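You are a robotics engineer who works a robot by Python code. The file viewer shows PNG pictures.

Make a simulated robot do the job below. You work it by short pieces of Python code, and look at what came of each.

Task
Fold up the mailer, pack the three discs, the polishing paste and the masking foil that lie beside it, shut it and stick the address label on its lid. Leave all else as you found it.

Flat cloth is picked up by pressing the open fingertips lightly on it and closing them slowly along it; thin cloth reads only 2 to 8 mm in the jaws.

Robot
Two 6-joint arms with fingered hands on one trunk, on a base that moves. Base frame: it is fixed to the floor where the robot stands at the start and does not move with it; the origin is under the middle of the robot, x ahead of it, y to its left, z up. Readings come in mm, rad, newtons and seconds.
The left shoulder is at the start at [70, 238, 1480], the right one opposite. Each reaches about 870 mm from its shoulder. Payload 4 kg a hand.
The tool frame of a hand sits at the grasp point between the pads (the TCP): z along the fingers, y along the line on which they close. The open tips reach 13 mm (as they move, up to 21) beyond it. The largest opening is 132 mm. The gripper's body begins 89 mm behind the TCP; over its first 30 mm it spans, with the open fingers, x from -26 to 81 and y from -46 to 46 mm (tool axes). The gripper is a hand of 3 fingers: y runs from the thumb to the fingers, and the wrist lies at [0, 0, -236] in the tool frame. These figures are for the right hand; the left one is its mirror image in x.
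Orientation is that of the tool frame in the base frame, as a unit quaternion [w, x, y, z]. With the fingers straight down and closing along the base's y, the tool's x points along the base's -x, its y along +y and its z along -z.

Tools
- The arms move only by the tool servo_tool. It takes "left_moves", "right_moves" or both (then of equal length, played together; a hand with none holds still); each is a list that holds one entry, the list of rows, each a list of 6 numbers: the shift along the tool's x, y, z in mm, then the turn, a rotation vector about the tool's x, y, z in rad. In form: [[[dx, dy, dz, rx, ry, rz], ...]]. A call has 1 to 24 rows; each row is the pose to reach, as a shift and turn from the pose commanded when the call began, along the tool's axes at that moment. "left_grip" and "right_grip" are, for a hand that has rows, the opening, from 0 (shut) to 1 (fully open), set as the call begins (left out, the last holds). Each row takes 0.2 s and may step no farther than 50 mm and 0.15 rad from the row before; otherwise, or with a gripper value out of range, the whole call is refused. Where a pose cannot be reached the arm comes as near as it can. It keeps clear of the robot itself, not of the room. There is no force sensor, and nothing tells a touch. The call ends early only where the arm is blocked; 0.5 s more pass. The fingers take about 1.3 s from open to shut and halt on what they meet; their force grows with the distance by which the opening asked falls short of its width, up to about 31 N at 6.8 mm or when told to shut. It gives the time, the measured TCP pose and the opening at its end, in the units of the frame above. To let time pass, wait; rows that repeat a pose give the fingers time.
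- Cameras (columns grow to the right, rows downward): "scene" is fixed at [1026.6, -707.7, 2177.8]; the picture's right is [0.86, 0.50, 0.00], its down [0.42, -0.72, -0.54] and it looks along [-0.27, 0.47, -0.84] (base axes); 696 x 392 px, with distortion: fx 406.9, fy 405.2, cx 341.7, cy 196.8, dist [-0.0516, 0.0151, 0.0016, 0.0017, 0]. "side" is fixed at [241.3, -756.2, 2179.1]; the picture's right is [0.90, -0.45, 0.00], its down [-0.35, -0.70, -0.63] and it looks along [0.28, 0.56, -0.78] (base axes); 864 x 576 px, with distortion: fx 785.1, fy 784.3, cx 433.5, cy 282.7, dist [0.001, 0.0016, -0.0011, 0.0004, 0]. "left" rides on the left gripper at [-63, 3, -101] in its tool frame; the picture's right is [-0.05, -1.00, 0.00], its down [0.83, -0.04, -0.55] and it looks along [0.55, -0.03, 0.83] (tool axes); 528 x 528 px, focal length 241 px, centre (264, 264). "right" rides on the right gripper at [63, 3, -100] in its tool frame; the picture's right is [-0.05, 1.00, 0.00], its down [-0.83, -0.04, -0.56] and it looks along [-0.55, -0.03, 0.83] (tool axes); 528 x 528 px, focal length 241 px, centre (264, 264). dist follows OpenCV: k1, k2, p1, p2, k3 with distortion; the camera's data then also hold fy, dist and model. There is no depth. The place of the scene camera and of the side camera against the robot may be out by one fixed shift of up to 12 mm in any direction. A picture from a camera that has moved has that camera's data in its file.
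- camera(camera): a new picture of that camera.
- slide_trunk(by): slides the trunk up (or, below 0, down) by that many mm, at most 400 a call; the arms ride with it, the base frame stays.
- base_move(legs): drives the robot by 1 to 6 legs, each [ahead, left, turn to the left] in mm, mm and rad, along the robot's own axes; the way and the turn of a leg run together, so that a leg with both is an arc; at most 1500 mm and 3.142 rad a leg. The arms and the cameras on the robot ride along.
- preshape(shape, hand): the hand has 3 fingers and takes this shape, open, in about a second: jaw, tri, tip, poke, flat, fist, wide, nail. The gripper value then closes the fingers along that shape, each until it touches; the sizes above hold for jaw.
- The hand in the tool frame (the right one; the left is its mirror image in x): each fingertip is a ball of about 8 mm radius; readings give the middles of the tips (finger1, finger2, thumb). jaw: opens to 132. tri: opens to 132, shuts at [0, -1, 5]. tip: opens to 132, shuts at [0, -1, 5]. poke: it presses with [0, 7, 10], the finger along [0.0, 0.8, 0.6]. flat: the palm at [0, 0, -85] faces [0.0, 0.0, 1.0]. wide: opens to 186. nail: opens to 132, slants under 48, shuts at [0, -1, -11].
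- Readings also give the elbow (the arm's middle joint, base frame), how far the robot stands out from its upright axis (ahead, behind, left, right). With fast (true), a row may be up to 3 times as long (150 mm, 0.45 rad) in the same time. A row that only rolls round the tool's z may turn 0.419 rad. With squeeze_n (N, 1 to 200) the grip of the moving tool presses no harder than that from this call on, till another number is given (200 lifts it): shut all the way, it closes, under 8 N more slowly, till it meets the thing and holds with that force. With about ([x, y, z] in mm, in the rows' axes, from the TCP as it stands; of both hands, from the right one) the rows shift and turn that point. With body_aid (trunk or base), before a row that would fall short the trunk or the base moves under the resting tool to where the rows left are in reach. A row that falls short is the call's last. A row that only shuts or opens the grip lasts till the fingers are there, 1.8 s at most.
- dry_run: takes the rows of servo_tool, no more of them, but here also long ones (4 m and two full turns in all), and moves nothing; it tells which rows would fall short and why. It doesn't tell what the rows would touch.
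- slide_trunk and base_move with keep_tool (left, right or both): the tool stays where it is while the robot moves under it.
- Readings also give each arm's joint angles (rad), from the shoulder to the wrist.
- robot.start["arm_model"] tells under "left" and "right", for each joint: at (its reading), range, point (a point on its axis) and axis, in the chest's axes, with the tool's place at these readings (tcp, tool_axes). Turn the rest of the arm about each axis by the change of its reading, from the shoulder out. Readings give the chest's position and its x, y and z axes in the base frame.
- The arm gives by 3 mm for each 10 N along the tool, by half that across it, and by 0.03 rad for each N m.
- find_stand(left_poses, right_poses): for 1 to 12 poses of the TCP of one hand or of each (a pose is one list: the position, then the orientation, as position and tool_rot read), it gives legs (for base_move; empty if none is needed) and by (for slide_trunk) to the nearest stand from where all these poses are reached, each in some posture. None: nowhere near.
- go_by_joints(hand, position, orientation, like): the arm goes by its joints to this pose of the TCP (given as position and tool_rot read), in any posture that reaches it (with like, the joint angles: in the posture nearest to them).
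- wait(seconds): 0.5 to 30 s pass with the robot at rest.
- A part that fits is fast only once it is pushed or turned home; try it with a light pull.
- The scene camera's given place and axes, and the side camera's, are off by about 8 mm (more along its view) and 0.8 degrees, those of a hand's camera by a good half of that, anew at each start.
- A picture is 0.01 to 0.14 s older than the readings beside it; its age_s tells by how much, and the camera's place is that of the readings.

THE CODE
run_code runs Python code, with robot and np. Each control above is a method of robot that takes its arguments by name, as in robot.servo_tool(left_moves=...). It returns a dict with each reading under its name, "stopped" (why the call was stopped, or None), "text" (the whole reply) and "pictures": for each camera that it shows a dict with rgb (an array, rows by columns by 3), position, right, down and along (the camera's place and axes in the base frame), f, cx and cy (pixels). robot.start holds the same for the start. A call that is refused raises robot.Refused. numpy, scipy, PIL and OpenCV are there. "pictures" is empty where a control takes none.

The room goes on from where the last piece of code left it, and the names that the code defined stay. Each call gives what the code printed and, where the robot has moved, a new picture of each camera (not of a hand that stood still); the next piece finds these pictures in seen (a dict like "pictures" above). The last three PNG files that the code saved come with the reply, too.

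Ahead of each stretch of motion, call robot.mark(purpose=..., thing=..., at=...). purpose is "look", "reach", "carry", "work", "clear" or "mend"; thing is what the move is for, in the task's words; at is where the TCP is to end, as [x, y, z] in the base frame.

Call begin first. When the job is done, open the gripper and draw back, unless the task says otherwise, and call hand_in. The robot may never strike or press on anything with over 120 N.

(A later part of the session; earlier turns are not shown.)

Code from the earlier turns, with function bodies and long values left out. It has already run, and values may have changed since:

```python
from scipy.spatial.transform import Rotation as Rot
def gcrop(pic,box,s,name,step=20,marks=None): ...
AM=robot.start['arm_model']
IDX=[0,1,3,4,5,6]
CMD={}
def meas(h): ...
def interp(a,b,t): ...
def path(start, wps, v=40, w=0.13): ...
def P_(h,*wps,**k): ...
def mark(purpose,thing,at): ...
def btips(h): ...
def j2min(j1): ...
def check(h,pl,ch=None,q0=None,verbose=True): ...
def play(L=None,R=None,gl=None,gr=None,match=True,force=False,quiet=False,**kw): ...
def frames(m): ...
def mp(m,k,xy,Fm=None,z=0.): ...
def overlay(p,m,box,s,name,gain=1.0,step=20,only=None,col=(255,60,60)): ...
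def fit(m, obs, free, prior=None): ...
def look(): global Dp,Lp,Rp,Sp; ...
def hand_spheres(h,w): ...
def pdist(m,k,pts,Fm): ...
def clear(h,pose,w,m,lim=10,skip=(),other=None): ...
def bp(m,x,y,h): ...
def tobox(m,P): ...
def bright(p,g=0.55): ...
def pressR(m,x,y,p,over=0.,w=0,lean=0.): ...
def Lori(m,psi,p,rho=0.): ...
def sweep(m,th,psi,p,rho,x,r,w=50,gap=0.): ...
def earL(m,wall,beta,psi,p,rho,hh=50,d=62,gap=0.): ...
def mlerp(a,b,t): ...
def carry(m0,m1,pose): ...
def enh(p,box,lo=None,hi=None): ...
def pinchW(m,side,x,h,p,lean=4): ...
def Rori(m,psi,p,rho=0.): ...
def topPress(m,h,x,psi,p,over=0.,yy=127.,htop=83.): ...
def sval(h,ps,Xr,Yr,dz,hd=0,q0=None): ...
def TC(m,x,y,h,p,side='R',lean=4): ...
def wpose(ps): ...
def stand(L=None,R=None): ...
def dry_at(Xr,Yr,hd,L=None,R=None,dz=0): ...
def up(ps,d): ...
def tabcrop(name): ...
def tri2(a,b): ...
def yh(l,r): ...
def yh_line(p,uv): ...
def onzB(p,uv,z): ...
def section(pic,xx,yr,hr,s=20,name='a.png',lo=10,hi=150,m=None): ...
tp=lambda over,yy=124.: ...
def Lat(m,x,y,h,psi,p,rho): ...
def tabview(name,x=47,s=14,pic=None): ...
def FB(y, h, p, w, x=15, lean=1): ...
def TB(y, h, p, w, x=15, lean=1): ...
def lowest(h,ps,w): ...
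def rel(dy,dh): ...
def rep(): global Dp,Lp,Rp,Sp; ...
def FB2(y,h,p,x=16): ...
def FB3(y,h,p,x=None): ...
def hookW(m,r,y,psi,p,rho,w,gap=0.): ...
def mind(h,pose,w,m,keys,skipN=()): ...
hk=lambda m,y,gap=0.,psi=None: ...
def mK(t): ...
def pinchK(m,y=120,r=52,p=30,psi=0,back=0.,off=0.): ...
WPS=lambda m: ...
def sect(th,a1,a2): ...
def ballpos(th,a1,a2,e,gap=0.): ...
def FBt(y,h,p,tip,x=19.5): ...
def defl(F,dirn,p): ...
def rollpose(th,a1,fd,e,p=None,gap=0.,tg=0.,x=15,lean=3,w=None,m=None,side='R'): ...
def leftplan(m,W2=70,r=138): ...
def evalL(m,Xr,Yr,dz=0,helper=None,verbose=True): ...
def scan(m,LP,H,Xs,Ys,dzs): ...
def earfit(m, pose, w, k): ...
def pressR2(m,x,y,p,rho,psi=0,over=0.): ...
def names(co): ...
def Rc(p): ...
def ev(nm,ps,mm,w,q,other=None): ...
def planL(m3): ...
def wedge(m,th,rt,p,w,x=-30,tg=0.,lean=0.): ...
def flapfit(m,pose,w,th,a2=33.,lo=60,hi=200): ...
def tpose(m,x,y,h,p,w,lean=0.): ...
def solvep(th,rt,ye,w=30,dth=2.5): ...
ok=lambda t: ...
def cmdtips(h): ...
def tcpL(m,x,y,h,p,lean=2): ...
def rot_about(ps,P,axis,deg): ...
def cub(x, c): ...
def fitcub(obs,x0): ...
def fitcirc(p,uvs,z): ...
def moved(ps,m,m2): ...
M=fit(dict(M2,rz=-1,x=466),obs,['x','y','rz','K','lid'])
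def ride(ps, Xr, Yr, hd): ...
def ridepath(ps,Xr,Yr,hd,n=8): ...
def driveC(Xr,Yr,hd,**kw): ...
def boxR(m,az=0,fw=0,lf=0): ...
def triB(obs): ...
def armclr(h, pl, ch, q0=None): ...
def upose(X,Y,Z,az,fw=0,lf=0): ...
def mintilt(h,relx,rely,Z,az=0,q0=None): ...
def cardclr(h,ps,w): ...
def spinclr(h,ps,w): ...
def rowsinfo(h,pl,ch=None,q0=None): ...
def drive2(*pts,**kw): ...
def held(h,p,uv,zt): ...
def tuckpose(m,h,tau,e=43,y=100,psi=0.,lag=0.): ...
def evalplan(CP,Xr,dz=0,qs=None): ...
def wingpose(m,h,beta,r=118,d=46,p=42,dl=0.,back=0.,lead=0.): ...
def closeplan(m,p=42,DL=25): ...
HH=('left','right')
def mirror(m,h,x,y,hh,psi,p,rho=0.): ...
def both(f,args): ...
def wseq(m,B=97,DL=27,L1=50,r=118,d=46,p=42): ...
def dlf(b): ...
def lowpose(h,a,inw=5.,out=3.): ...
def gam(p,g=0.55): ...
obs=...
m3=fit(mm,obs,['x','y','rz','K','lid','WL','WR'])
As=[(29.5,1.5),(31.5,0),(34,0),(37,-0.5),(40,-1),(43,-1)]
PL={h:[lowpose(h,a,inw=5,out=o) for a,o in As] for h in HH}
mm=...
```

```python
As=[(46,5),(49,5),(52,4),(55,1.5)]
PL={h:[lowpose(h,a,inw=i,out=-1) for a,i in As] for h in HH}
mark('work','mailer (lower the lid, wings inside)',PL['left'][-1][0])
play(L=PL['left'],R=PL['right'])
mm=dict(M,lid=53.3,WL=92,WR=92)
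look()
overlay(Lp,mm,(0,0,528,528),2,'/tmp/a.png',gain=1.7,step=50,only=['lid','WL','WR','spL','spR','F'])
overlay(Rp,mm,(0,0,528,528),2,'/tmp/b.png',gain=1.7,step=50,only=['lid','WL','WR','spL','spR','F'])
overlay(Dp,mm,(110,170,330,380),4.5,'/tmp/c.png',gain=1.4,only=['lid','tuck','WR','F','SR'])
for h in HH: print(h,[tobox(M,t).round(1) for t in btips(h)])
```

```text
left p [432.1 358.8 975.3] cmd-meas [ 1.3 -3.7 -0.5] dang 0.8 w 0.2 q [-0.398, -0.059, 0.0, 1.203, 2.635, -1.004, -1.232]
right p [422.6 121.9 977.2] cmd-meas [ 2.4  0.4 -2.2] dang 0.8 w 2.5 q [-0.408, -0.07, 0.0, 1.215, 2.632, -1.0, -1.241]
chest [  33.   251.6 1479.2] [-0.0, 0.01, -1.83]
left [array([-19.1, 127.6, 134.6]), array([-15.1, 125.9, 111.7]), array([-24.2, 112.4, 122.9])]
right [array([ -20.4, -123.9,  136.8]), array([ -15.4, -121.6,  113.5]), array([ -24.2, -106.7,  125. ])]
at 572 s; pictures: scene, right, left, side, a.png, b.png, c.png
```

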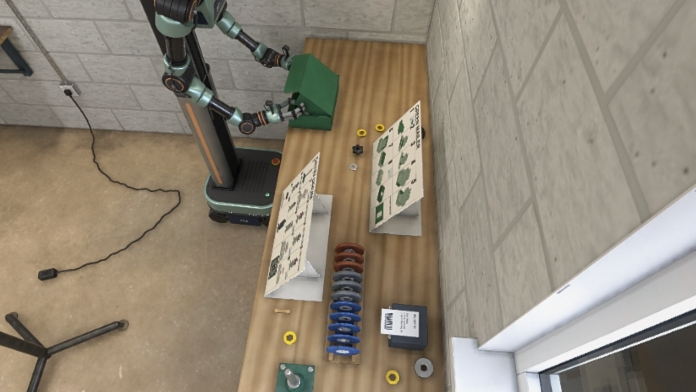

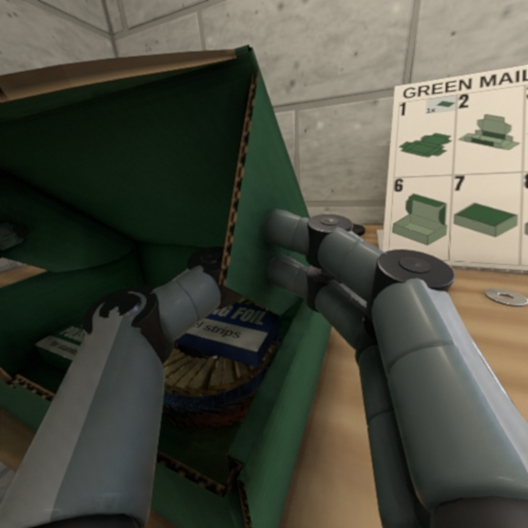

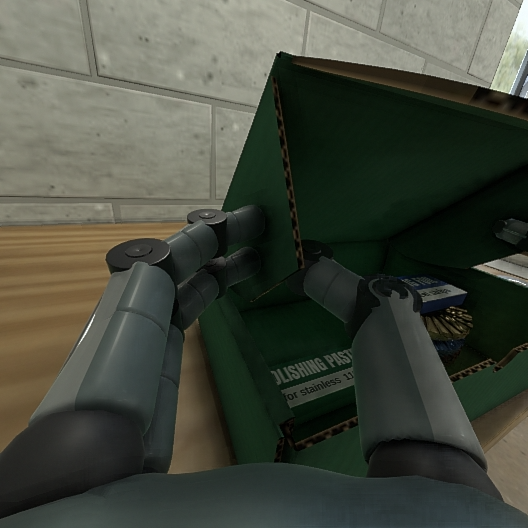

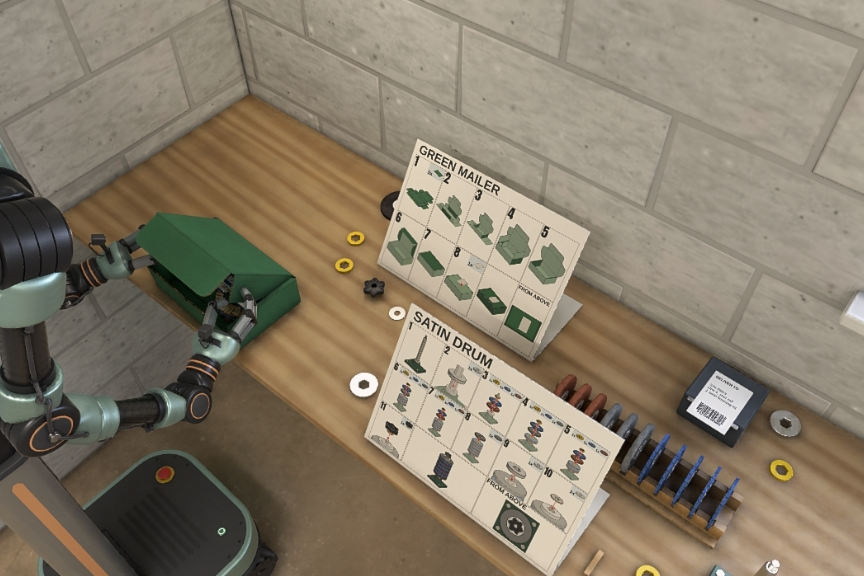

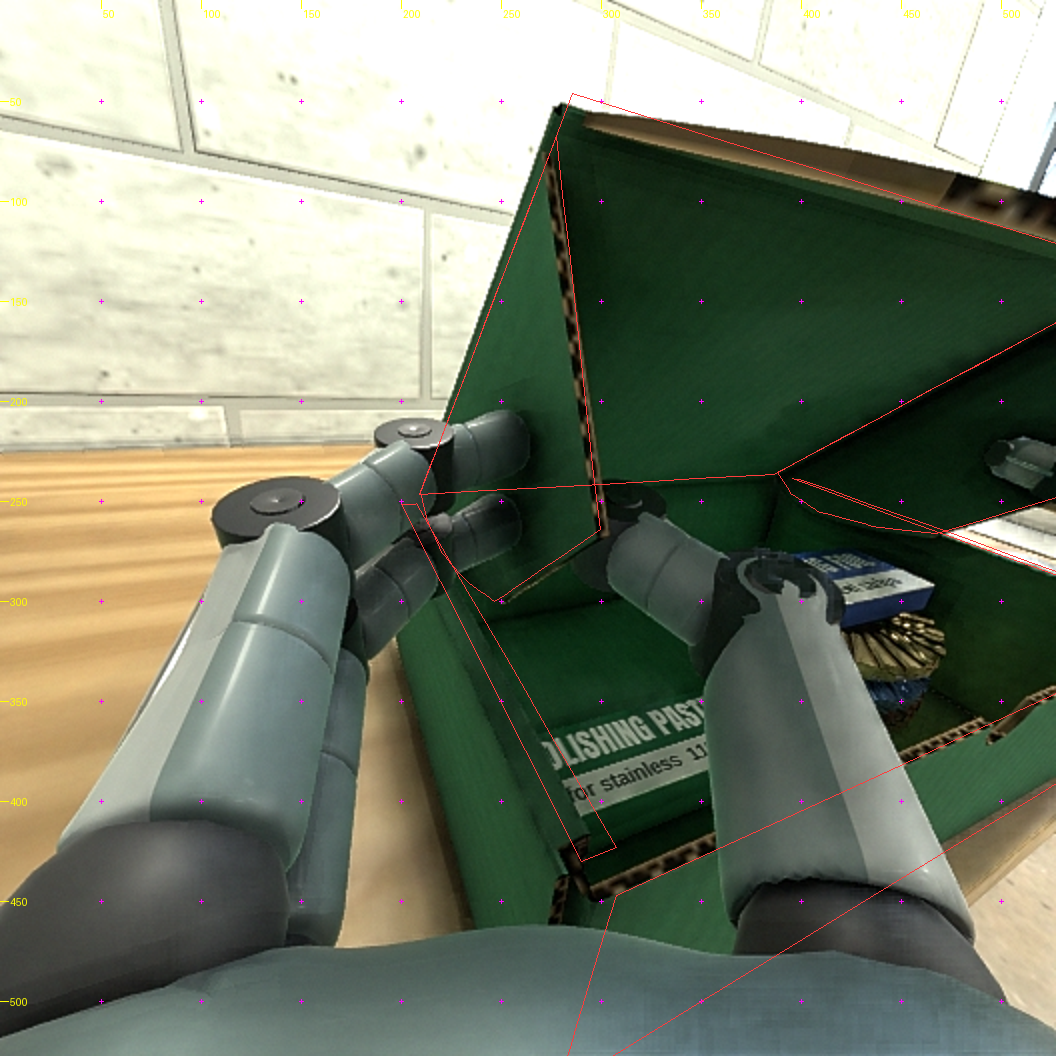

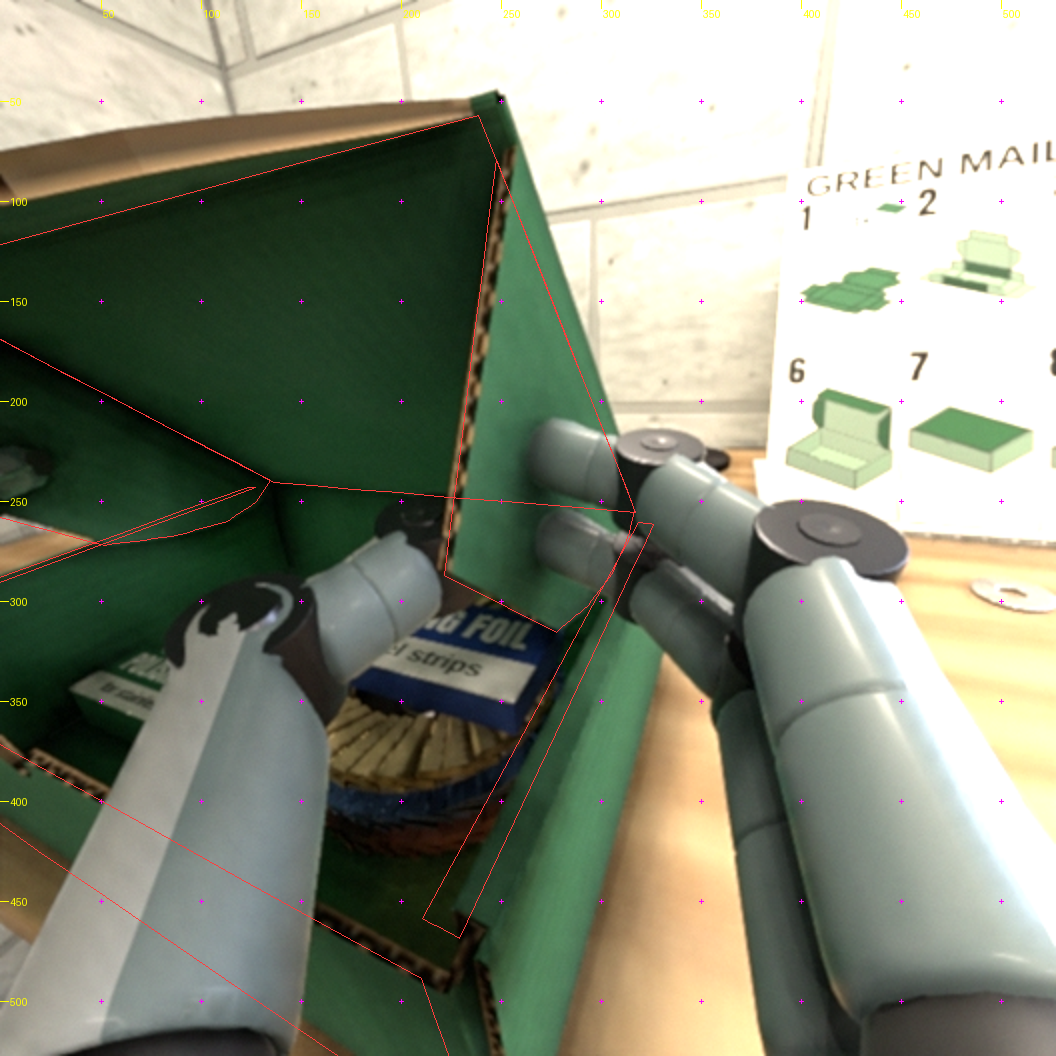

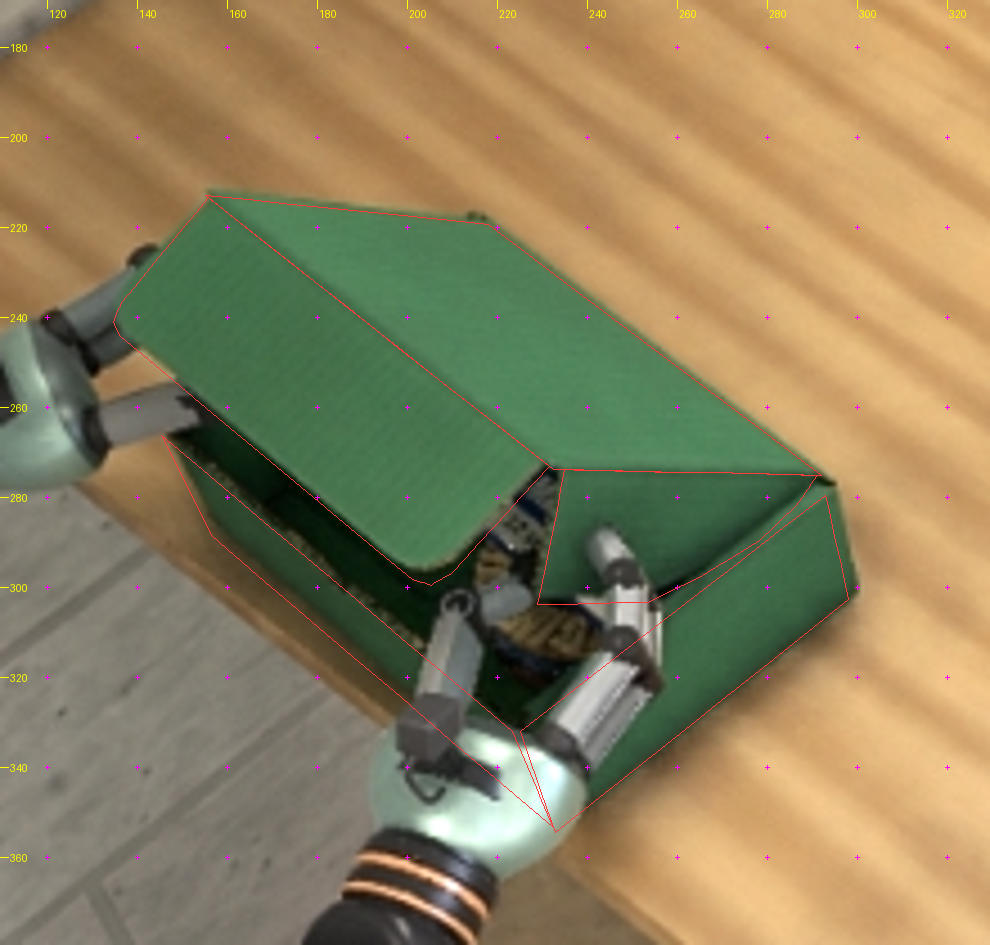

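```python
M.update(lid=53.3,WL=90.,WR=90.,tuck=60.)
def lidm(phi,tau,K=None):
    K=M['K'] if K is None else K
    return dict(M,K=K,lid=180-K-phi,tuck=tau)
def angd(A,B): return np.degrees(np.linalg.norm(Rot.from_matrix(A.T@B).as_rotvec()))
def surfpose(h,mm,k,xy,R,gap=0.,w=0):
    # TCP at the panel point, moved out along the outer normal until the hand just clears that panel
    Fm=frames(mm); n=-Fm[k][:3,2]; P0=mp(mm,k,xy,Fm); Sx,N=hand_spheres(h,w)
    for off in np.arange(60,-5,-0.25):
        p=P0+n*off-R[:,2]*4.5; pts=Sx[:,:3]@R.T+p; d=pdist(mm,k,pts,Fm)-Sx[:,3]
        if d.min()<0.12: return (p+n*gap,R),N[d.argmin()]+str(d.argmin())
    return (p,R),None
qL0=np.array([0.,0.1,0,1.8,1.0,-1.2,0.5])
for psi in (10,25,40):
  for p in (35,45,55):
    for rho in (0,180):
        R=Lori(M,psi,p,rho); t='psi%d p%d rho%d turn%3.0f '%(psi,p,rho,angd(CMD['left'][1],R)); q=qL0
        for phi in (43,22,0):
            mm=lidm(phi,60); ps,nm=surfpose('left',mm,'lid',(167+148,50),R)
            e,ym,q=check('left',[ps],q0=q,verbose=False); t+='| %s e%.0f s%.2f q%s '%(nm,e,q[1]-j2min(q[0]),np.round(q[IDX],1).tolist())
        if angd(CMD['left'][1],R)<120: print(t)
print(np.array(AM['left']['range']).round(2).tolist())
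```

```text
psi10 p35 rho0 turn 72 | tmid23 e0 s0.17 q[-0.1, 0.0, 1.8, 1.0, -1.5, 0.2] | ftip0 e0 s0.17 q[-0.2, 0.0, 1.8, 1.0, -1.5, 0.1] | ftip0 e0 s0.17 q[-0.2, 0.0, 1.7, 1.0, -1.4, -0.0] 
psi10 p45 rho0 turn 78 | ftip0 e0 s0.06 q[-0.1, -0.1, 1.9, 0.7, -1.7, 0.3] | ftip0 e0 s0.07 q[-0.2, -0.1, 1.9, 0.7, -1.6, 0.2] | ftip0 e0 s0.08 q[-0.2, -0.1, 1.8, 0.7, -1.4, 0.1] 
psi10 p55 rho0 turn 85 | ftip0 e0 s-0.08 q[-0.0, -0.2, 1.9, 0.4, -1.8, 0.3] | ftip0 e0 s-0.07 q[-0.2, -0.2, 1.9, 0.4, -1.7, 0.2] | ftip0 e0 s-0.04 q[-0.2, -0.2, 1.8, 0.4, -1.5, 0.1] 
psi25 p35 rho0 turn 61 | tmid23 e0 s0.11 q[-0.2, -0.0, 2.0, 0.8, -1.3, 0.4] | ftip0 e0 s0.11 q[-0.3, -0.0, 1.9, 0.9, -1.2, 0.3] | ftip0 e0 s0.12 q[-0.4, -0.0, 1.8, 0.9, -1.1, 0.1] 
psi25 p45 rho0 turn 69 | ftip0 e0 s-0.01 q[-0.2, -0.2, 2.0, 0.6, -1.5, 0.4] | ftip0 e0 s-0.01 q[-0.3, -0.2, 2.0, 0.6, -1.4, 0.3] | ftip0 e0 s0.02 q[-0.4, -0.1, 1.9, 0.6, -1.2, 0.2] 
psi25 p55 rho0 turn 77 | ftip0 e0 s-0.16 q[-0.1, -0.3, 2.0, 0.3, -1.7, 0.4] | ftip0 e0 s-0.16 q[-0.3, -0.3, 2.0, 0.3, -1.5, 0.3] | ftip0 e0 s-0.11 q[-0.3, -0.3, 1.9, 0.3, -1.4, 0.3] 
psi40 p35 rho0 turn 52 | tmid23 e0 s-0.04 q[-0.4, -0.2, 2.1, 0.6, -1.2, 0.5] | ftip0 e0 s-0.03 q[-0.5, -0.2, 2.0, 0.7, -1.0, 0.4] | ftip0 e0 s0.01 q[-0.5, -0.1, 1.8, 0.8, -0.9, 0.2] 
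psi40 p45 rho0 turn 61 | ftip0 e0 s-0.17 q[-0.3, -0.3, 2.1, 0.4, -1.4, 0.5] | ftip0 e0 s-0.15 q[-0.4, -0.3, 2.1, 0.4, -1.2, 0.4] | ftip0 e0 s-0.09 q[-0.5, -0.2, 1.9, 0.5, -1.1, 0.4] 
psi40 p55 rho0 turn 70 | ftip0 e7 s-0.25 q[-0.2, -0.4, 2.1, 0.2, -1.5, 0.5] | ftip0 e5 s-0.25 q[-0.4, -0.4, 2.1, 0.2, -1.4, 0.5] | ftip0 e0 s-0.21 q[-0.4, -0.4, 2.0, 0.2, -1.2, 0.4] 
[[-1.15, 2.97], [-0.4, 2.57], [0.0, 0.0], [0.03, 2.51], [-2.86, 2.86], [-2.01, 2.01], [-3.0, 3.0]]
at 572 s; pictures: none, as the robot has not moved
```

```python
RL=Lori(M,8,44)
qR0=np.array([-0.4,0.0,0,1.7,1.5,-0.9,-0.4])
for psi in (35,45):
  for p in (15,25,35):
    for rho in (0,-35,35):
        R=Rori(M,psi,p,rho); t='psi%d p%d rho%d turn%3.0f '%(psi,p,rho,angd(CMD['right'][1],R)); q=qR0
        for phi,tau in ((29,60),(29,104),(20,103)):
            mm=lidm(phi,tau); ps,nm=surfpose('right',mm,'tuck',(342+40,-40),R)
            e,ym,q=check('right',[ps],q0=q,verbose=False); t+='| %s e%.0f s%.2f j6 %.1f '%(nm,e,q[1]-j2min(q[0]),q[5])
        Lps=surfpose('left',mm,'lid',(167+148,55),RL)[0]
        print(t,clear('right',ps,0,mm,lim=15,skip=('tuck',),other=('left',Lps,0)))
```

```text
psi35 p15 rho0 turn 40 | fmid13 e0 s0.12 j6 -0.9 | fmid13 e0 s0.13 j6 -0.9 | fmid3 e0 s0.13 j6 -0.9  ['F:ftip 3', 'lid:fprox 8']
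psi35 p15 rho-35 turn 51 | fmid13 e0 s0.12 j6 -0.9 | fmid3 e0 s0.13 j6 -0.9 | fmid3 e0 s0.13 j6 -0.9  ['F:fmid -1']
psi35 p15 rho35 turn 55 | ftip10 e0 s0.12 j6 -0.9 | fmid13 e0 s0.13 j6 -0.9 | fmid13 e0 s0.13 j6 -0.9  ['F:ftip 6', 'lid:fprox 11']
psi35 p25 rho0 turn 47 | ftip10 e0 s0.06 j6 -1.0 | fmid13 e0 s0.08 j6 -0.9 | fmid3 e0 s0.08 j6 -0.9  ['F:ftip 3', 'lid:fprox 4']
psi35 p25 rho-35 turn 55 | fmid13 e0 s0.06 j6 -1.0 | fmid3 e0 s0.08 j6 -0.9 | fmid3 e0 s0.08 j6 -0.9  ['F:fmid 4']
psi35 p25 rho35 turn 61 | ftip10 e0 s0.06 j6 -1.0 | fmid13 e0 s0.08 j6 -0.9 | fmid13 e0 s0.08 j6 -0.9  ['F:ftip 6', 'lid:fprox 6']
psi35 p35 rho0 turn 55 | ftip10 e0 s-0.05 j6 -1.1 | fmid3 e0 s-0.01 j6 -1.0 | fmid3 e0 s0.00 j6 -1.0  ['F:ftip 5', 'lid:fprox 1']
psi35 p35 rho-35 turn 60 | ftip10 e0 s-0.04 j6 -1.1 | fmid3 e0 s-0.02 j6 -1.0 | fmid3 e0 s0.00 j6 -1.0  ['F:ftip 8', 'lid:fprox 12']
psi35 p35 rho35 turn 69 | ftip10 e0 s-0.05 j6 -1.1 | fmid13 e0 s-0.02 j6 -1.0 | fmid13 e0 s0.00 j6 -1.0  ['F:ftip 7', 'lid:fprox 2']
psi45 p15 rho0 turn 33 | ftip10 e0 s0.01 j6 -0.8 | ftip10 e0 s0.04 j6 -0.8 | fmid3 e0 s0.05 j6 -0.8  ['F:ftip 3', 'lid:fprox 13']
psi45 p15 rho-35 turn 46 | fmid13 e0 s0.01 j6 -0.8 | ftip0 e0 s0.04 j6 -0.8 | ftip0 e0 s0.05 j6 -0.8  ['F:fmid -0']
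psi45 p15 rho35 turn 49 | ftip10 e0 s0.01 j6 -0.8 | ftip10 e0 s0.04 j6 -0.8 | ftip10 e0 s0.05 j6 -0.8  ['F:ftip 7', 'lid:fmid 14']
psi45 p25 rho0 turn 41 | ftip10 e0 s-0.06 j6 -0.8 | ftip0 e0 s-0.03 j6 -0.8 | fmid3 e0 s-0.01 j6 -0.7  ['F:ftip 3', 'lid:fprox 9']
psi45 p25 rho-35 turn 51 | fmid13 e0 s-0.06 j6 -0.8 | ftip0 e0 s-0.03 j6 -0.8 | ftip0 e0 s-0.01 j6 -0.7  ['F:fmid 5']
psi45 p25 rho35 turn 56 | ftip10 e0 s-0.06 j6 -0.8 | ftip10 e0 s-0.03 j6 -0.8 | fmid13 e0 s-0.01 j6 -0.7  ['F:ftip 7', 'lid:fmid 10']
psi45 p35 rho0 turn 50 | ftip10 e0 s-0.19 j6 -1.0 | fmid3 e0 s-0.13 j6 -0.9 | fmid3 e0 s-0.09 j6 -0.8  ['F:ftip 4', 'lid:fprox 6']
psi45 p35 rho-35 turn 57 | ftip10 e0 s-0.18 j6 -1.0 | ftip0 e0 s-0.13 j6 -0.9 | ftip0 e0 s-0.10 j6 -0.8  ['F:ftip 8']
psi45 p35 rho35 turn 64 | ftip10 e0 s-0.19 j6 -1.0 | fmid13 e0 s-0.13 j6 -0.9 | fmid13 e0 s-0.09 j6 -0.8  ['F:ftip 7', 'lid:fprox 6']
at 572 s; pictures: none, as the robot has not moved
```

```python
RB_=frames(M)['base'][:3,:3]
def bv(x,y,z): return RB_@np.array([x,y,z],float)
def pathrep(h,pl,w,mm,lim=8,other=None,skip=()):
    check(h,pl)
    for i,ps in enumerate(pl):
        ww=w[i] if hasattr(w,'__len__') else w
        print(' ',i,tobox(M,ps[0]).round(0),clear(h,ps,ww,mm,lim=lim,other=other,skip=skip))
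phi0=180-M['K']-M['lid']; print(phi0)
mm=lidm(phi0,60)
p0,R0_=CMD['left']
top,nm=surfpose('left',mm,'lid',(167+148,55),RL,gap=1.); print(nm,tobox(M,top[0]))
n_=-frames(mm)['lid'][:3,2]
A=(p0+bv(-48,5,4),R0_)
Bp=(bp(M,-72,160,150),interp((p0,R0_),(p0,RL),0.25)[1])
C_=(bp(M,-40,150,215),interp((p0,R0_),(p0,RL),0.7)[1])
D_=(top[0]+n_*22+bv(0,20,0),RL)
plL=[CMD['left']]+P_('left',A+(25,),Bp,C_,D_,top+(15,))
pathrep('left',plL,[14]*7+[0]*(len(plL)-7),mm)
```

```text
42.71251862161924
ftip0 [ -0.9  58.2 194.1]
left n 17 ikerr 0.0 margin 0.23 self 0.09 |j6|>0.71 jump 0.25 armYmax 714 armZmin 877 q [-0.04, -0.05, 0.0, 1.87, 0.75, -1.67, 0.27]
  0 [-23. 117. 122.] ['WL:ftip -4']
  1 [-47. 119. 124.] ['WL:ftip -1']
  2 [-71. 122. 126.] ['WL:ftip 5']
  3 [-71. 134. 134.] []
  4 [-72. 147. 142.] []
  5 [-72. 160. 150.] []
  6 [-66. 158. 163.] []
  7 [-59. 156. 176.] []
  8 [-53. 154. 189.] []
  9 [-46. 152. 202.] []
  10 [-40. 150. 215.] []
  11 [-27. 132. 214.] ['lid:ftip 6', 'tuck:ftip 8', 'WL:ftip 7']
  12 [-13. 114. 213.] ['lid:ftip 6', 'WL:ftip 7']
  13 [  0.  96. 211.] []
  14 [ 14.  78. 210.] []
  15 [  7.  68. 202.] []
  16 [ -1.  58. 194.] ['lid:ftip 1', 'tuck:tmid 1']
at 572 s; pictures: none, as the robot has not moved
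```

```python
RT=142; YT=55
top,nm=surfpose('left',mm,'lid',(167+RT,YT),RL,gap=1.)
C_=(bp(M,-36,146,226),interp((p0,R0_),(p0,RL),0.7)[1])
D_=(top[0]+n_*26+bv(0,22,6),RL)
pl1=[CMD['left']]+P_('left',A+(25,),Bp)
pl2=path(Bp,[C_,D_,top+(14,)])
pathrep('left',pl1+pl2,[14]*len(pl1)+[0]*len(pl2),mm)
mark('clear','mailer (left wing)',Bp[0])
play(L=pl1,gl=0.11,quiet=True)
mark('reach','mailer (lid)',top[0])
play(L=pl2,gl=0.)
look()
overlay(Lp,mm,(0,0,528,528),2,'/tmp/a.png',gain=1.5,step=50,only=['lid','tuck','F'])
overlay(Rp,mm,(0,0,528,528),2,'/tmp/b.png',gain=1.7,step=50,only=['lid','WL','WR','spL','spR','F'])
overlay(Dp,mm,(110,170,330,380),4.5,'/tmp/c.png',gain=1.4,only=['lid','tuck','WR','F','SR'])
for h in HH: print(h,[tobox(M,t).round(1) for t in btips(h)])
```

```text
left n 18 ikerr 0.0 margin 0.23 self 0.09 |j6|>0.70 jump 0.26 armYmax 713 armZmin 877 q [-0.03, -0.05, 0.0, 1.85, 0.75, -1.66, 0.26]
  0 [-23. 117. 122.] ['WL:ftip -4']
  1 [-47. 119. 124.] ['WL:ftip -1']
  2 [-71. 122. 126.] ['WL:ftip 5']
  3 [-71. 134. 134.] []
  4 [-72. 147. 142.] []
  5 [-72. 160. 150.] []
  6 [-65. 157. 165.] []
  7 [-58. 154. 180.] []
  8 [-50. 152. 196.] []
  9 [-43. 149. 211.] []
  10 [-36. 146. 226.] []
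  11 [-22. 130. 223.] []
  12 [ -7. 113. 221.] []
  13 [  7.  97. 218.] []
  14 [ 21.  80. 215.] []
  15 [ 15.  73. 207.] []
  16 [  9.  66. 198.] []
  17 [  3.  58. 190.] ['lid:ftip 1', 'tuck:tmid 3']
left p [ 458.8  297.9 1042.3] cmd-meas [-1.3 -2.2  0.6] dang 0.1 w 0.1 q [-0.04, -0.03, 0.0, 1.861, 0.766, -1.653, 0.267]
right p [422.6 121.8 977. ] cmd-meas [ 2.4  0.5 -2. ] dang 0.3 w 1.0 q [-0.401, -0.068, 0.0, 1.208, 2.623, -1.007, -1.239]
chest [  34.2  248.6 1480.3] [0.03, 0.03, -1.83]
left [array([  9.6,  49.9, 195.7]), array([  7.1,  66. , 176.9]), array([  2.6,  58.9, 187.2])]
right [array([ -21.1, -122.6,  137.1]), array([ -16.9, -121.4,  112.7]), array([ -24.4, -106.8,  124.7])]
at 578 s; pictures: scene, left, side, a.png, b.png, c.png
```

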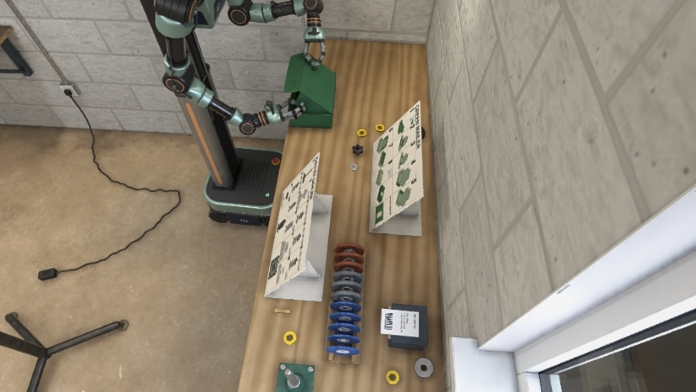

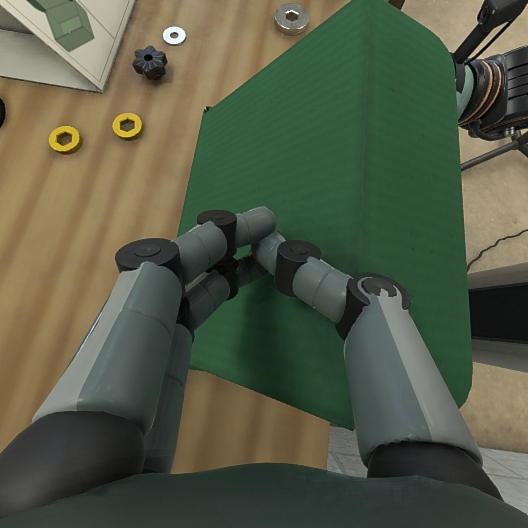

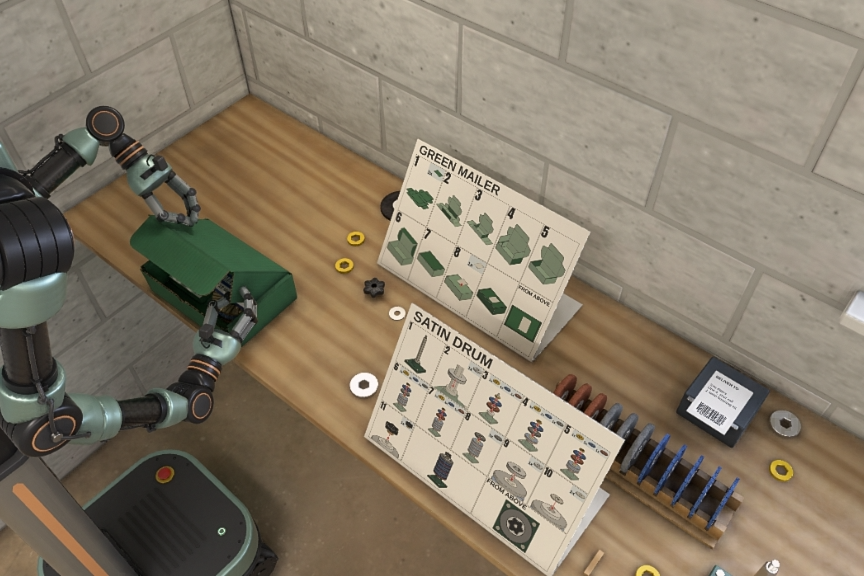

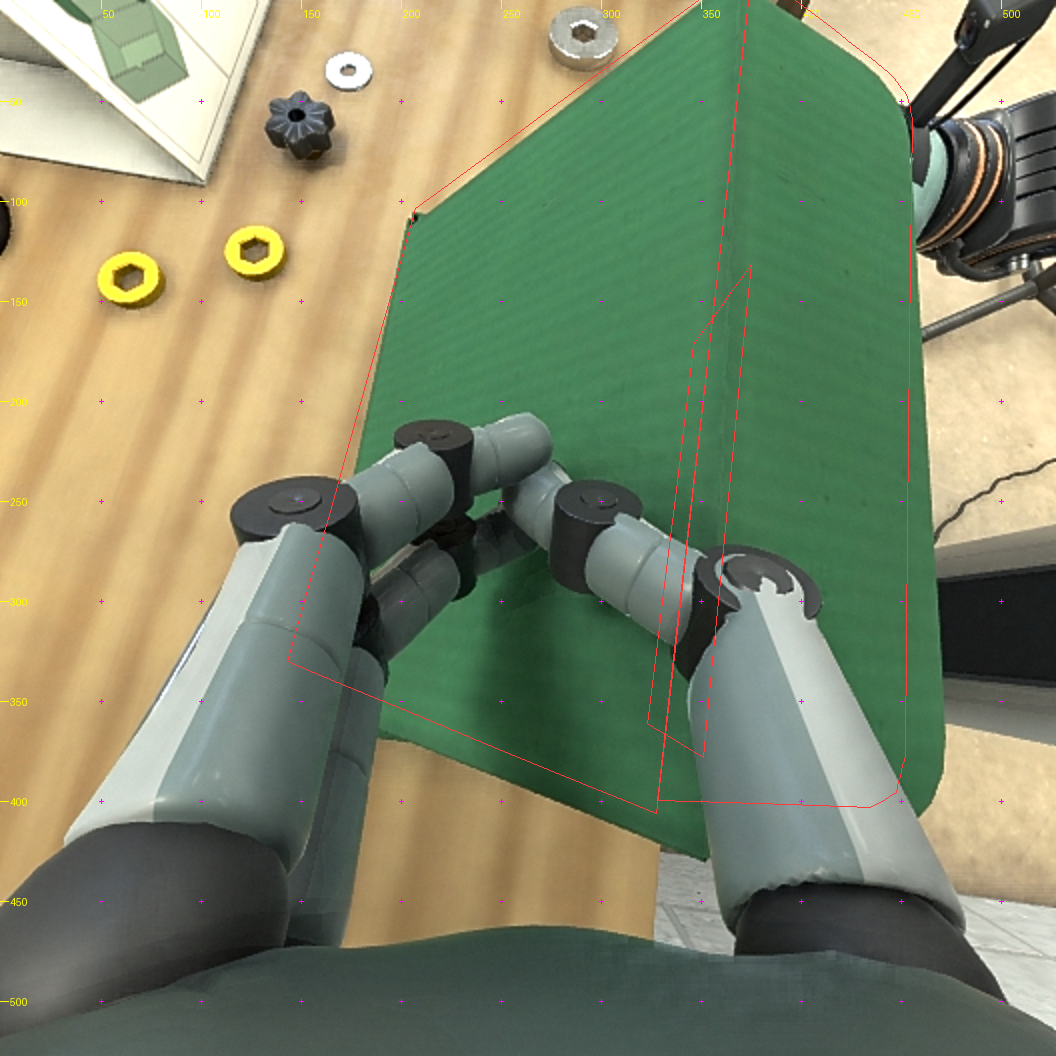

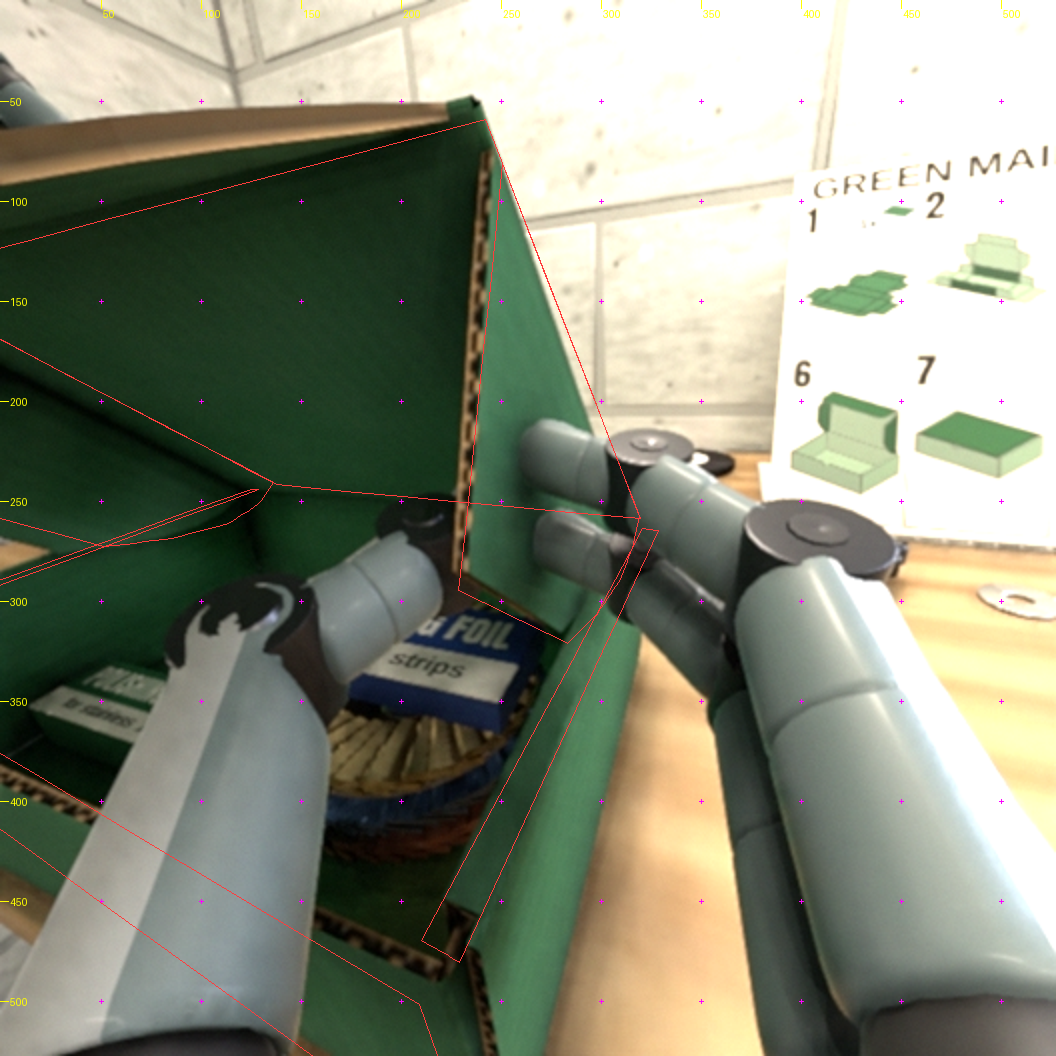

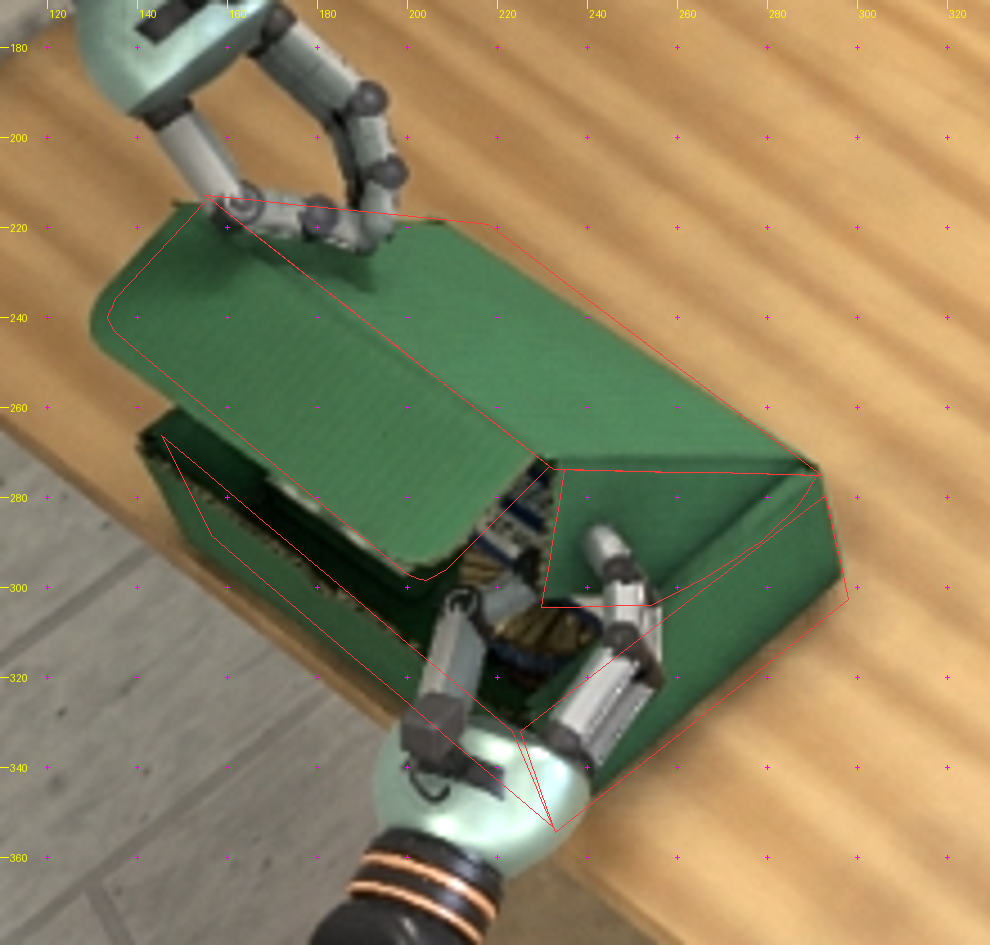

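```python
obs=[(Dp,'F',(-165.5,129.3),(140.5,268)),(Dp,'base',(88.5,-132.5),(297,296.5)),(Dp,'lid',(342,-122),(228.5,271)),(Dp,'lid',(342,122),(148.5,214.5)),(Dp,'lid',(167,-122),(287.5,271.5)),(Dp,'lid',(167,122),(209,219)),
(Lp,'lid',(167,-122),(208,107)),(Lp,'lid',(342,122),(352,428)),
(Rp,'F',(-165.5,-129.3),(222,487)),(Rp,'WR',(312,-191),(229,285)),(Rp,'WR',(243,-191),(281,316)),(Rp,'lid',(167,122),(115,243))]
m3=fit(mm,obs,['x','y','rz','K','lid','WR'])
overlay(Lp,m3,(0,0,528,528),2,'/tmp/a.png',gain=1.5,step=50,only=['lid','tuck'])
overlay(Sp,m3,(270,30,360,140),8,'/tmp/b.png',gain=1.3,only=['lid','tuck','WR','SR','F'])
overlay(Dp,m3,(110,170,330,380),4.5,'/tmp/c.png',gain=1.4,only=['lid','tuck','WR','F','SR'])
print([bp(m3,x,y,0).round(0) for x in (-88.5,88.5) for y in (132.5,-132.5)])
print(clear('left',meas('left') ,0,m3,lim=20))
```

```text
{'x': 449.3, 'y': 243.7, 'rz': 0.5, 'K': 87.2, 'lid': 48.6, 'WR': 86.5} res [  1.    0.3  -1.3   3.3   2.6   0.    0.8  -1.2   0.7   1.5   1.5   1.4  -1.2   4.8   2.2  -1.4 -11.9  -0.7   0.4  -0.6  -0.8   1.8   9.4   1.2]
[array([360., 375., 853.]), array([362., 110., 853.]), array([537., 377., 853.]), array([539., 112., 853.])]
['lid:tmid 4', 'tuck:tprox 8']
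at 578 s; pictures: a.png, b.png, c.png
```

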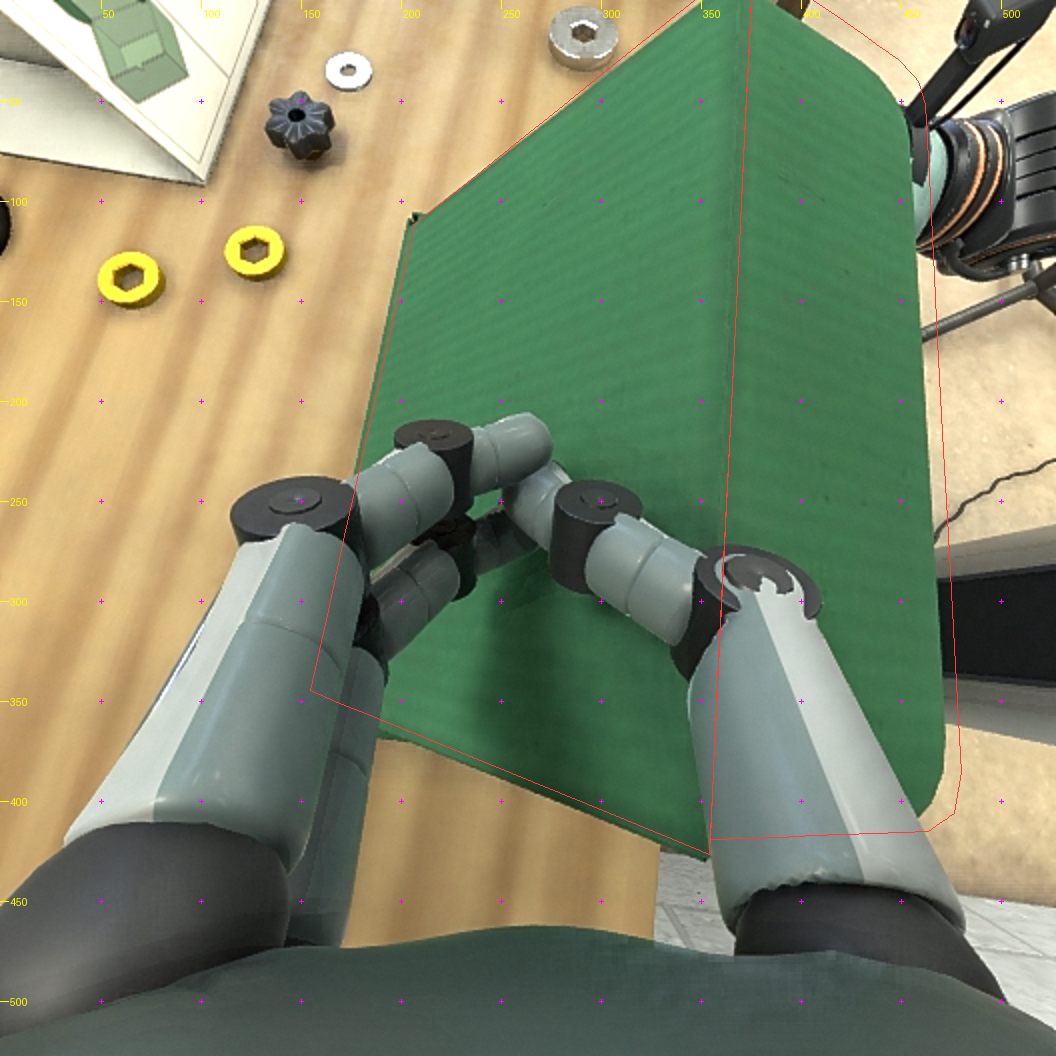

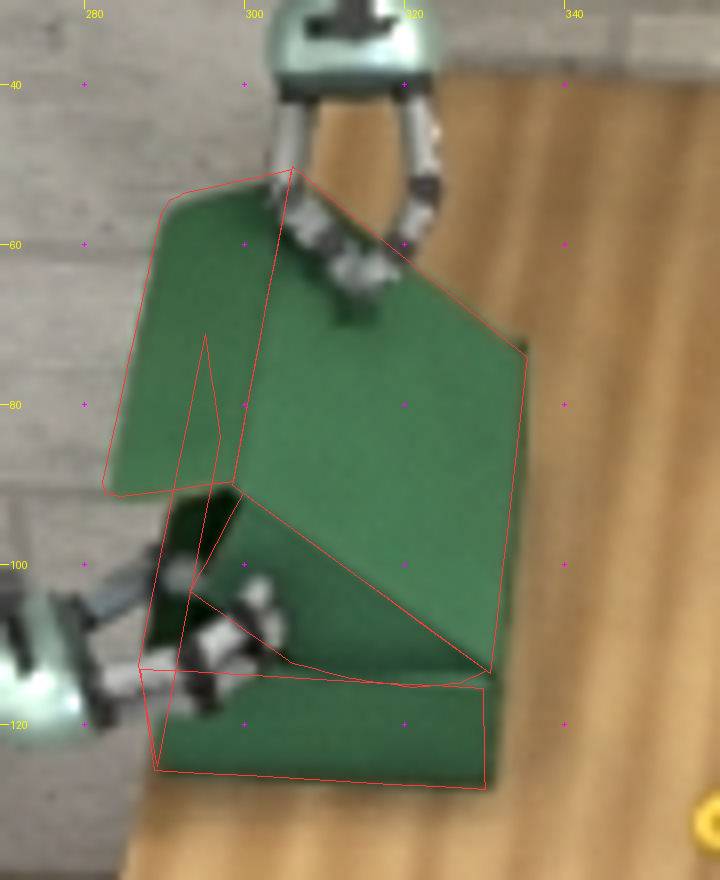

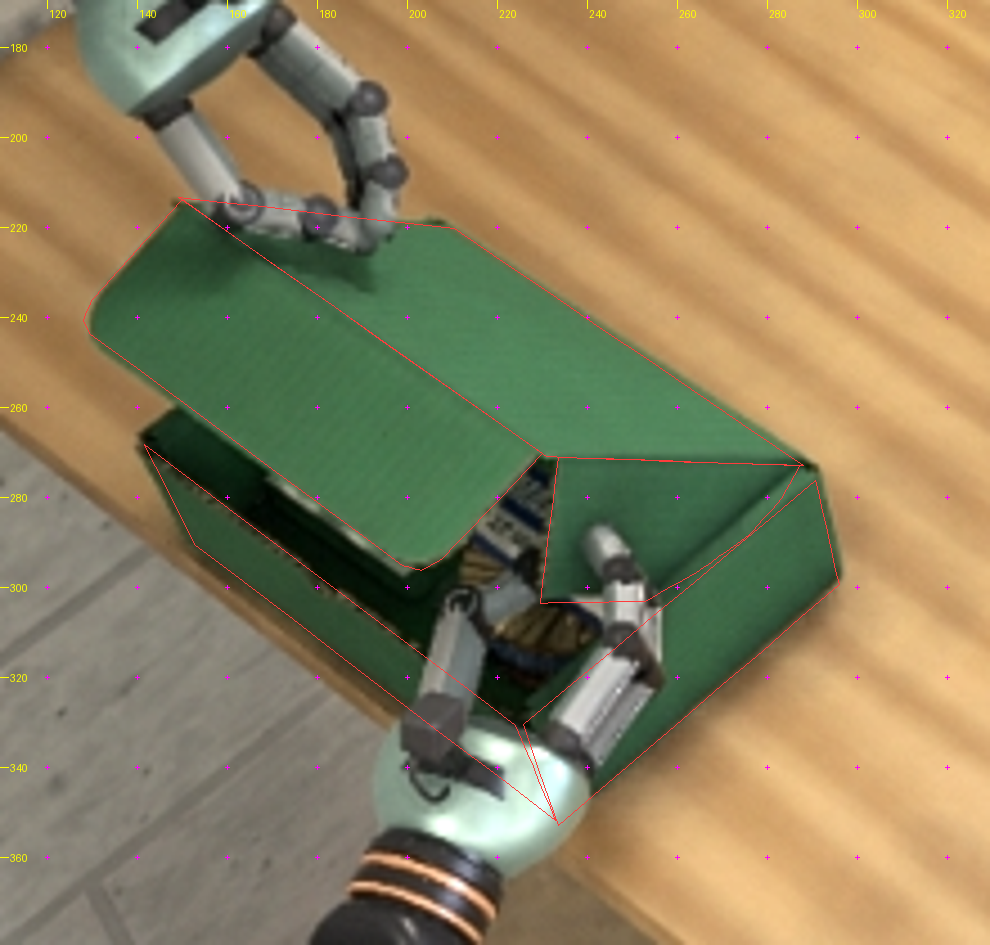

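```python
M.update({k:m3[k] for k in ('x','y','rz','K','lid')}); M['rz']=0.8; M['K']=86.5; M['lid']=49.8
RB_=frames(M)['base'][:3,:3]
phi0=180-M['K']-M['lid']; mm=lidm(phi0,60); print(phi0)
RT=146; YT=52
def toppose(phi,gap=0.,K=None): return surfpose('left',lidm(phi,60,K),'lid',(167+RT,YT),RL,gap=gap)[0]
RR=Rori(M,36,13,28)
def push(phi,tau,e,gap=0.,y=-52): return surfpose('right',lidm(phi,tau),'tuck',(342+e,y),RR,gap=gap)
p0,R0_=CMD['right']
A=(p0+bv(-48,-6,4),R0_); Bp=(bp(M,-78,-168,152),interp((p0,R0_),(p0,RR),0.3)[1])
plR1=[CMD['right']]+P_('right',A+(25,),Bp)
plL1=[toppose(phi0)]*len(plR1)
pre=push(30,60,52,gap=16)[0]
C_=(bp(M,-130,-140,188),interp((p0,R0_),(p0,RR),0.75)[1])
plR2=path(Bp,[C_,pre])
n=len(plR2); phis=np.linspace(phi0,30,n-1)[1:].tolist()+[30,30]
plL2=[toppose(f) for f in phis]
pathrep('right',plR1,14,mm)
check('right',plR1+plR2); check('left',plL1+plL2)
for f,pl,pr in zip(phis,plL2,plR2): print('%.0f'%f,tobox(M,pr[0]).round(0),clear('right',pr,0,lidm(f,60),lim=14,other=('left',pl,0)),clear('left',pl,0,lidm(f,60),lim=4))
q=check('right',plR1+plR2,verbose=False)[2]
for a in ((30,60,52),(30,80,54),(30,95,54),(30,108,54),(26,106,44),(22,102,34),(18,96,22),(14,88,11)):
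    ps,nm=push(*a); e,ym,q=check('right',[ps],q0=q,verbose=False); m_=lidm(a[0],a[1])
    print(a,nm,tobox(M,ps[0]).round(0),'tip',tobox(M,mp(m_,'tuck',(414,0))).round(0),'s%.2f'%(q[1]-j2min(q[0])),clear('right',ps,0,m_,lim=14,other=('left',toppose(a[0]),0)))
```

```text
43.7
right n 6 ikerr 0.0 margin 0.22 self 0.08 |j6|>0.94 jump 0.08 armYmax 107 armZmin 878 q [-0.58, 0.16, 0.0, 1.49, 2.52, -0.94, -1.12]
  0 [ -26. -121.  122.] ['WR:ftip 1']
  1 [ -50. -124.  124.] ['WR:ftip 4']
  2 [ -74. -127.  126.] []
  3 [ -75. -141.  135.] []
  4 [ -77. -154.  143.] []
  5 [ -78. -168.  152.] []
right n 13 ikerr 0.0 margin 0.22 self 0.08 |j6|>0.83 jump 0.20 armYmax 107 armZmin 878 q [-0.7, 0.03, 0.0, 1.91, 1.58, -0.94, -0.77]
left n 13 ikerr 0.0 margin 0.35 self 0.12 |j6|>1.61 jump 0.03 armYmax 548 armZmin 1094 q [-0.15, -0.03, 0.0, 1.89, 0.76, -1.61, 0.21]
41 [ -91. -161.  161.] [] ['lid:ftip -0', 'tuck:tmid 2']
38 [-104. -154.  170.] [] ['lid:ftip -0', 'tuck:tmid 3']
35 [-117. -147.  179.] [] ['lid:ftip -0']
33 [-130. -140.  188.] [] ['lid:ftip -0']
30 [-128. -112.  183.] [] ['lid:ftip -0']
30 [-126.  -84.  177.] [] ['lid:ftip -0']
30 [-124.  -56.  172.] [] ['lid:ftip -0']
(30, 60, 52) ftip10 [-116.  -56.  158.] tip [-121.   -0.  130.] s0.18 ['tuck:ftip 0']
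(30, 80, 54) ftip10 [-110.  -56.  137.] tip [-105.    0.  111.] s0.18 ['tuck:ftip 0']
(30, 95, 54) ftip10 [-99. -56. 125.] tip [-89.   0. 101.] s0.17 ['tuck:ftip 0']
(30, 108, 54) fmid13 [-89. -56. 118.] tip [-73.  -0.  95.] s0.17 ['tuck:fmid -0']
(26, 106, 44) fmid13 [-91. -56. 116.] tip [-76.   0.  84.] s0.17 ['tuck:fmid -0']
(22, 102, 34) fmid13 [-94. -56. 114.] tip [-81.   0.  73.] s0.17 ['lid:fprox 12', 'tuck:fmid -0']
(18, 96, 22) fmid13 [-97. -56. 115.] tip [-88.  -0.  62.] s0.17 ['lid:fprox 6', 'tuck:fmid -0']
(14, 88, 11) fmid13 [-98. -56. 116.] tip [-96.  -0.  51.] s0.17 ['lid:fmid 1', 'tuck:fmid -0']
at 578 s; pictures: none, as the robot has not moved
```

```python
mark('clear','mailer (right wing)',Bp[0])
play(L=plL1,R=plR1,gr=0.11,quiet=True)
mark('work','mailer (lower the lid, reach the tuck flap)',pre[0])
play(L=plL2,R=plR2,gr=0.)
mm=lidm(30,60)
look()
overlay(Lp,mm,(0,0,528,528),2,'/tmp/a.png',gain=1.5,step=50,only=['lid','tuck'])
overlay(Rp,mm,(0,0,528,528),2,'/tmp/b.png',gain=1.5,step=50,only=['lid','tuck','F','WR'])
overlay(Dp,mm,(110,170,330,380),4.5,'/tmp/c.png',gain=1.4,only=['lid','tuck','WR','F','SR'])
```

```text
left p [ 424.4  300.3 1022.3] cmd-meas [-1.  -1.8 -0.4] dang 0.2 w 0.1 q [-0.155, -0.028, 0.0, 1.909, 0.766, -1.607, 0.218]
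right p [ 325.6  186.5 1023.1] cmd-meas [ 0.7 -0.1  1.6] dang 0.2 w 0.0 q [-0.714, 0.038, 0.0, 1.92, 1.587, -0.937, -0.784]
chest [  34.1  250.2 1479.7] [0.0, 0.04, -1.83]
at 582 s; pictures: scene, right, left, side, a.png, b.png, c.png
```

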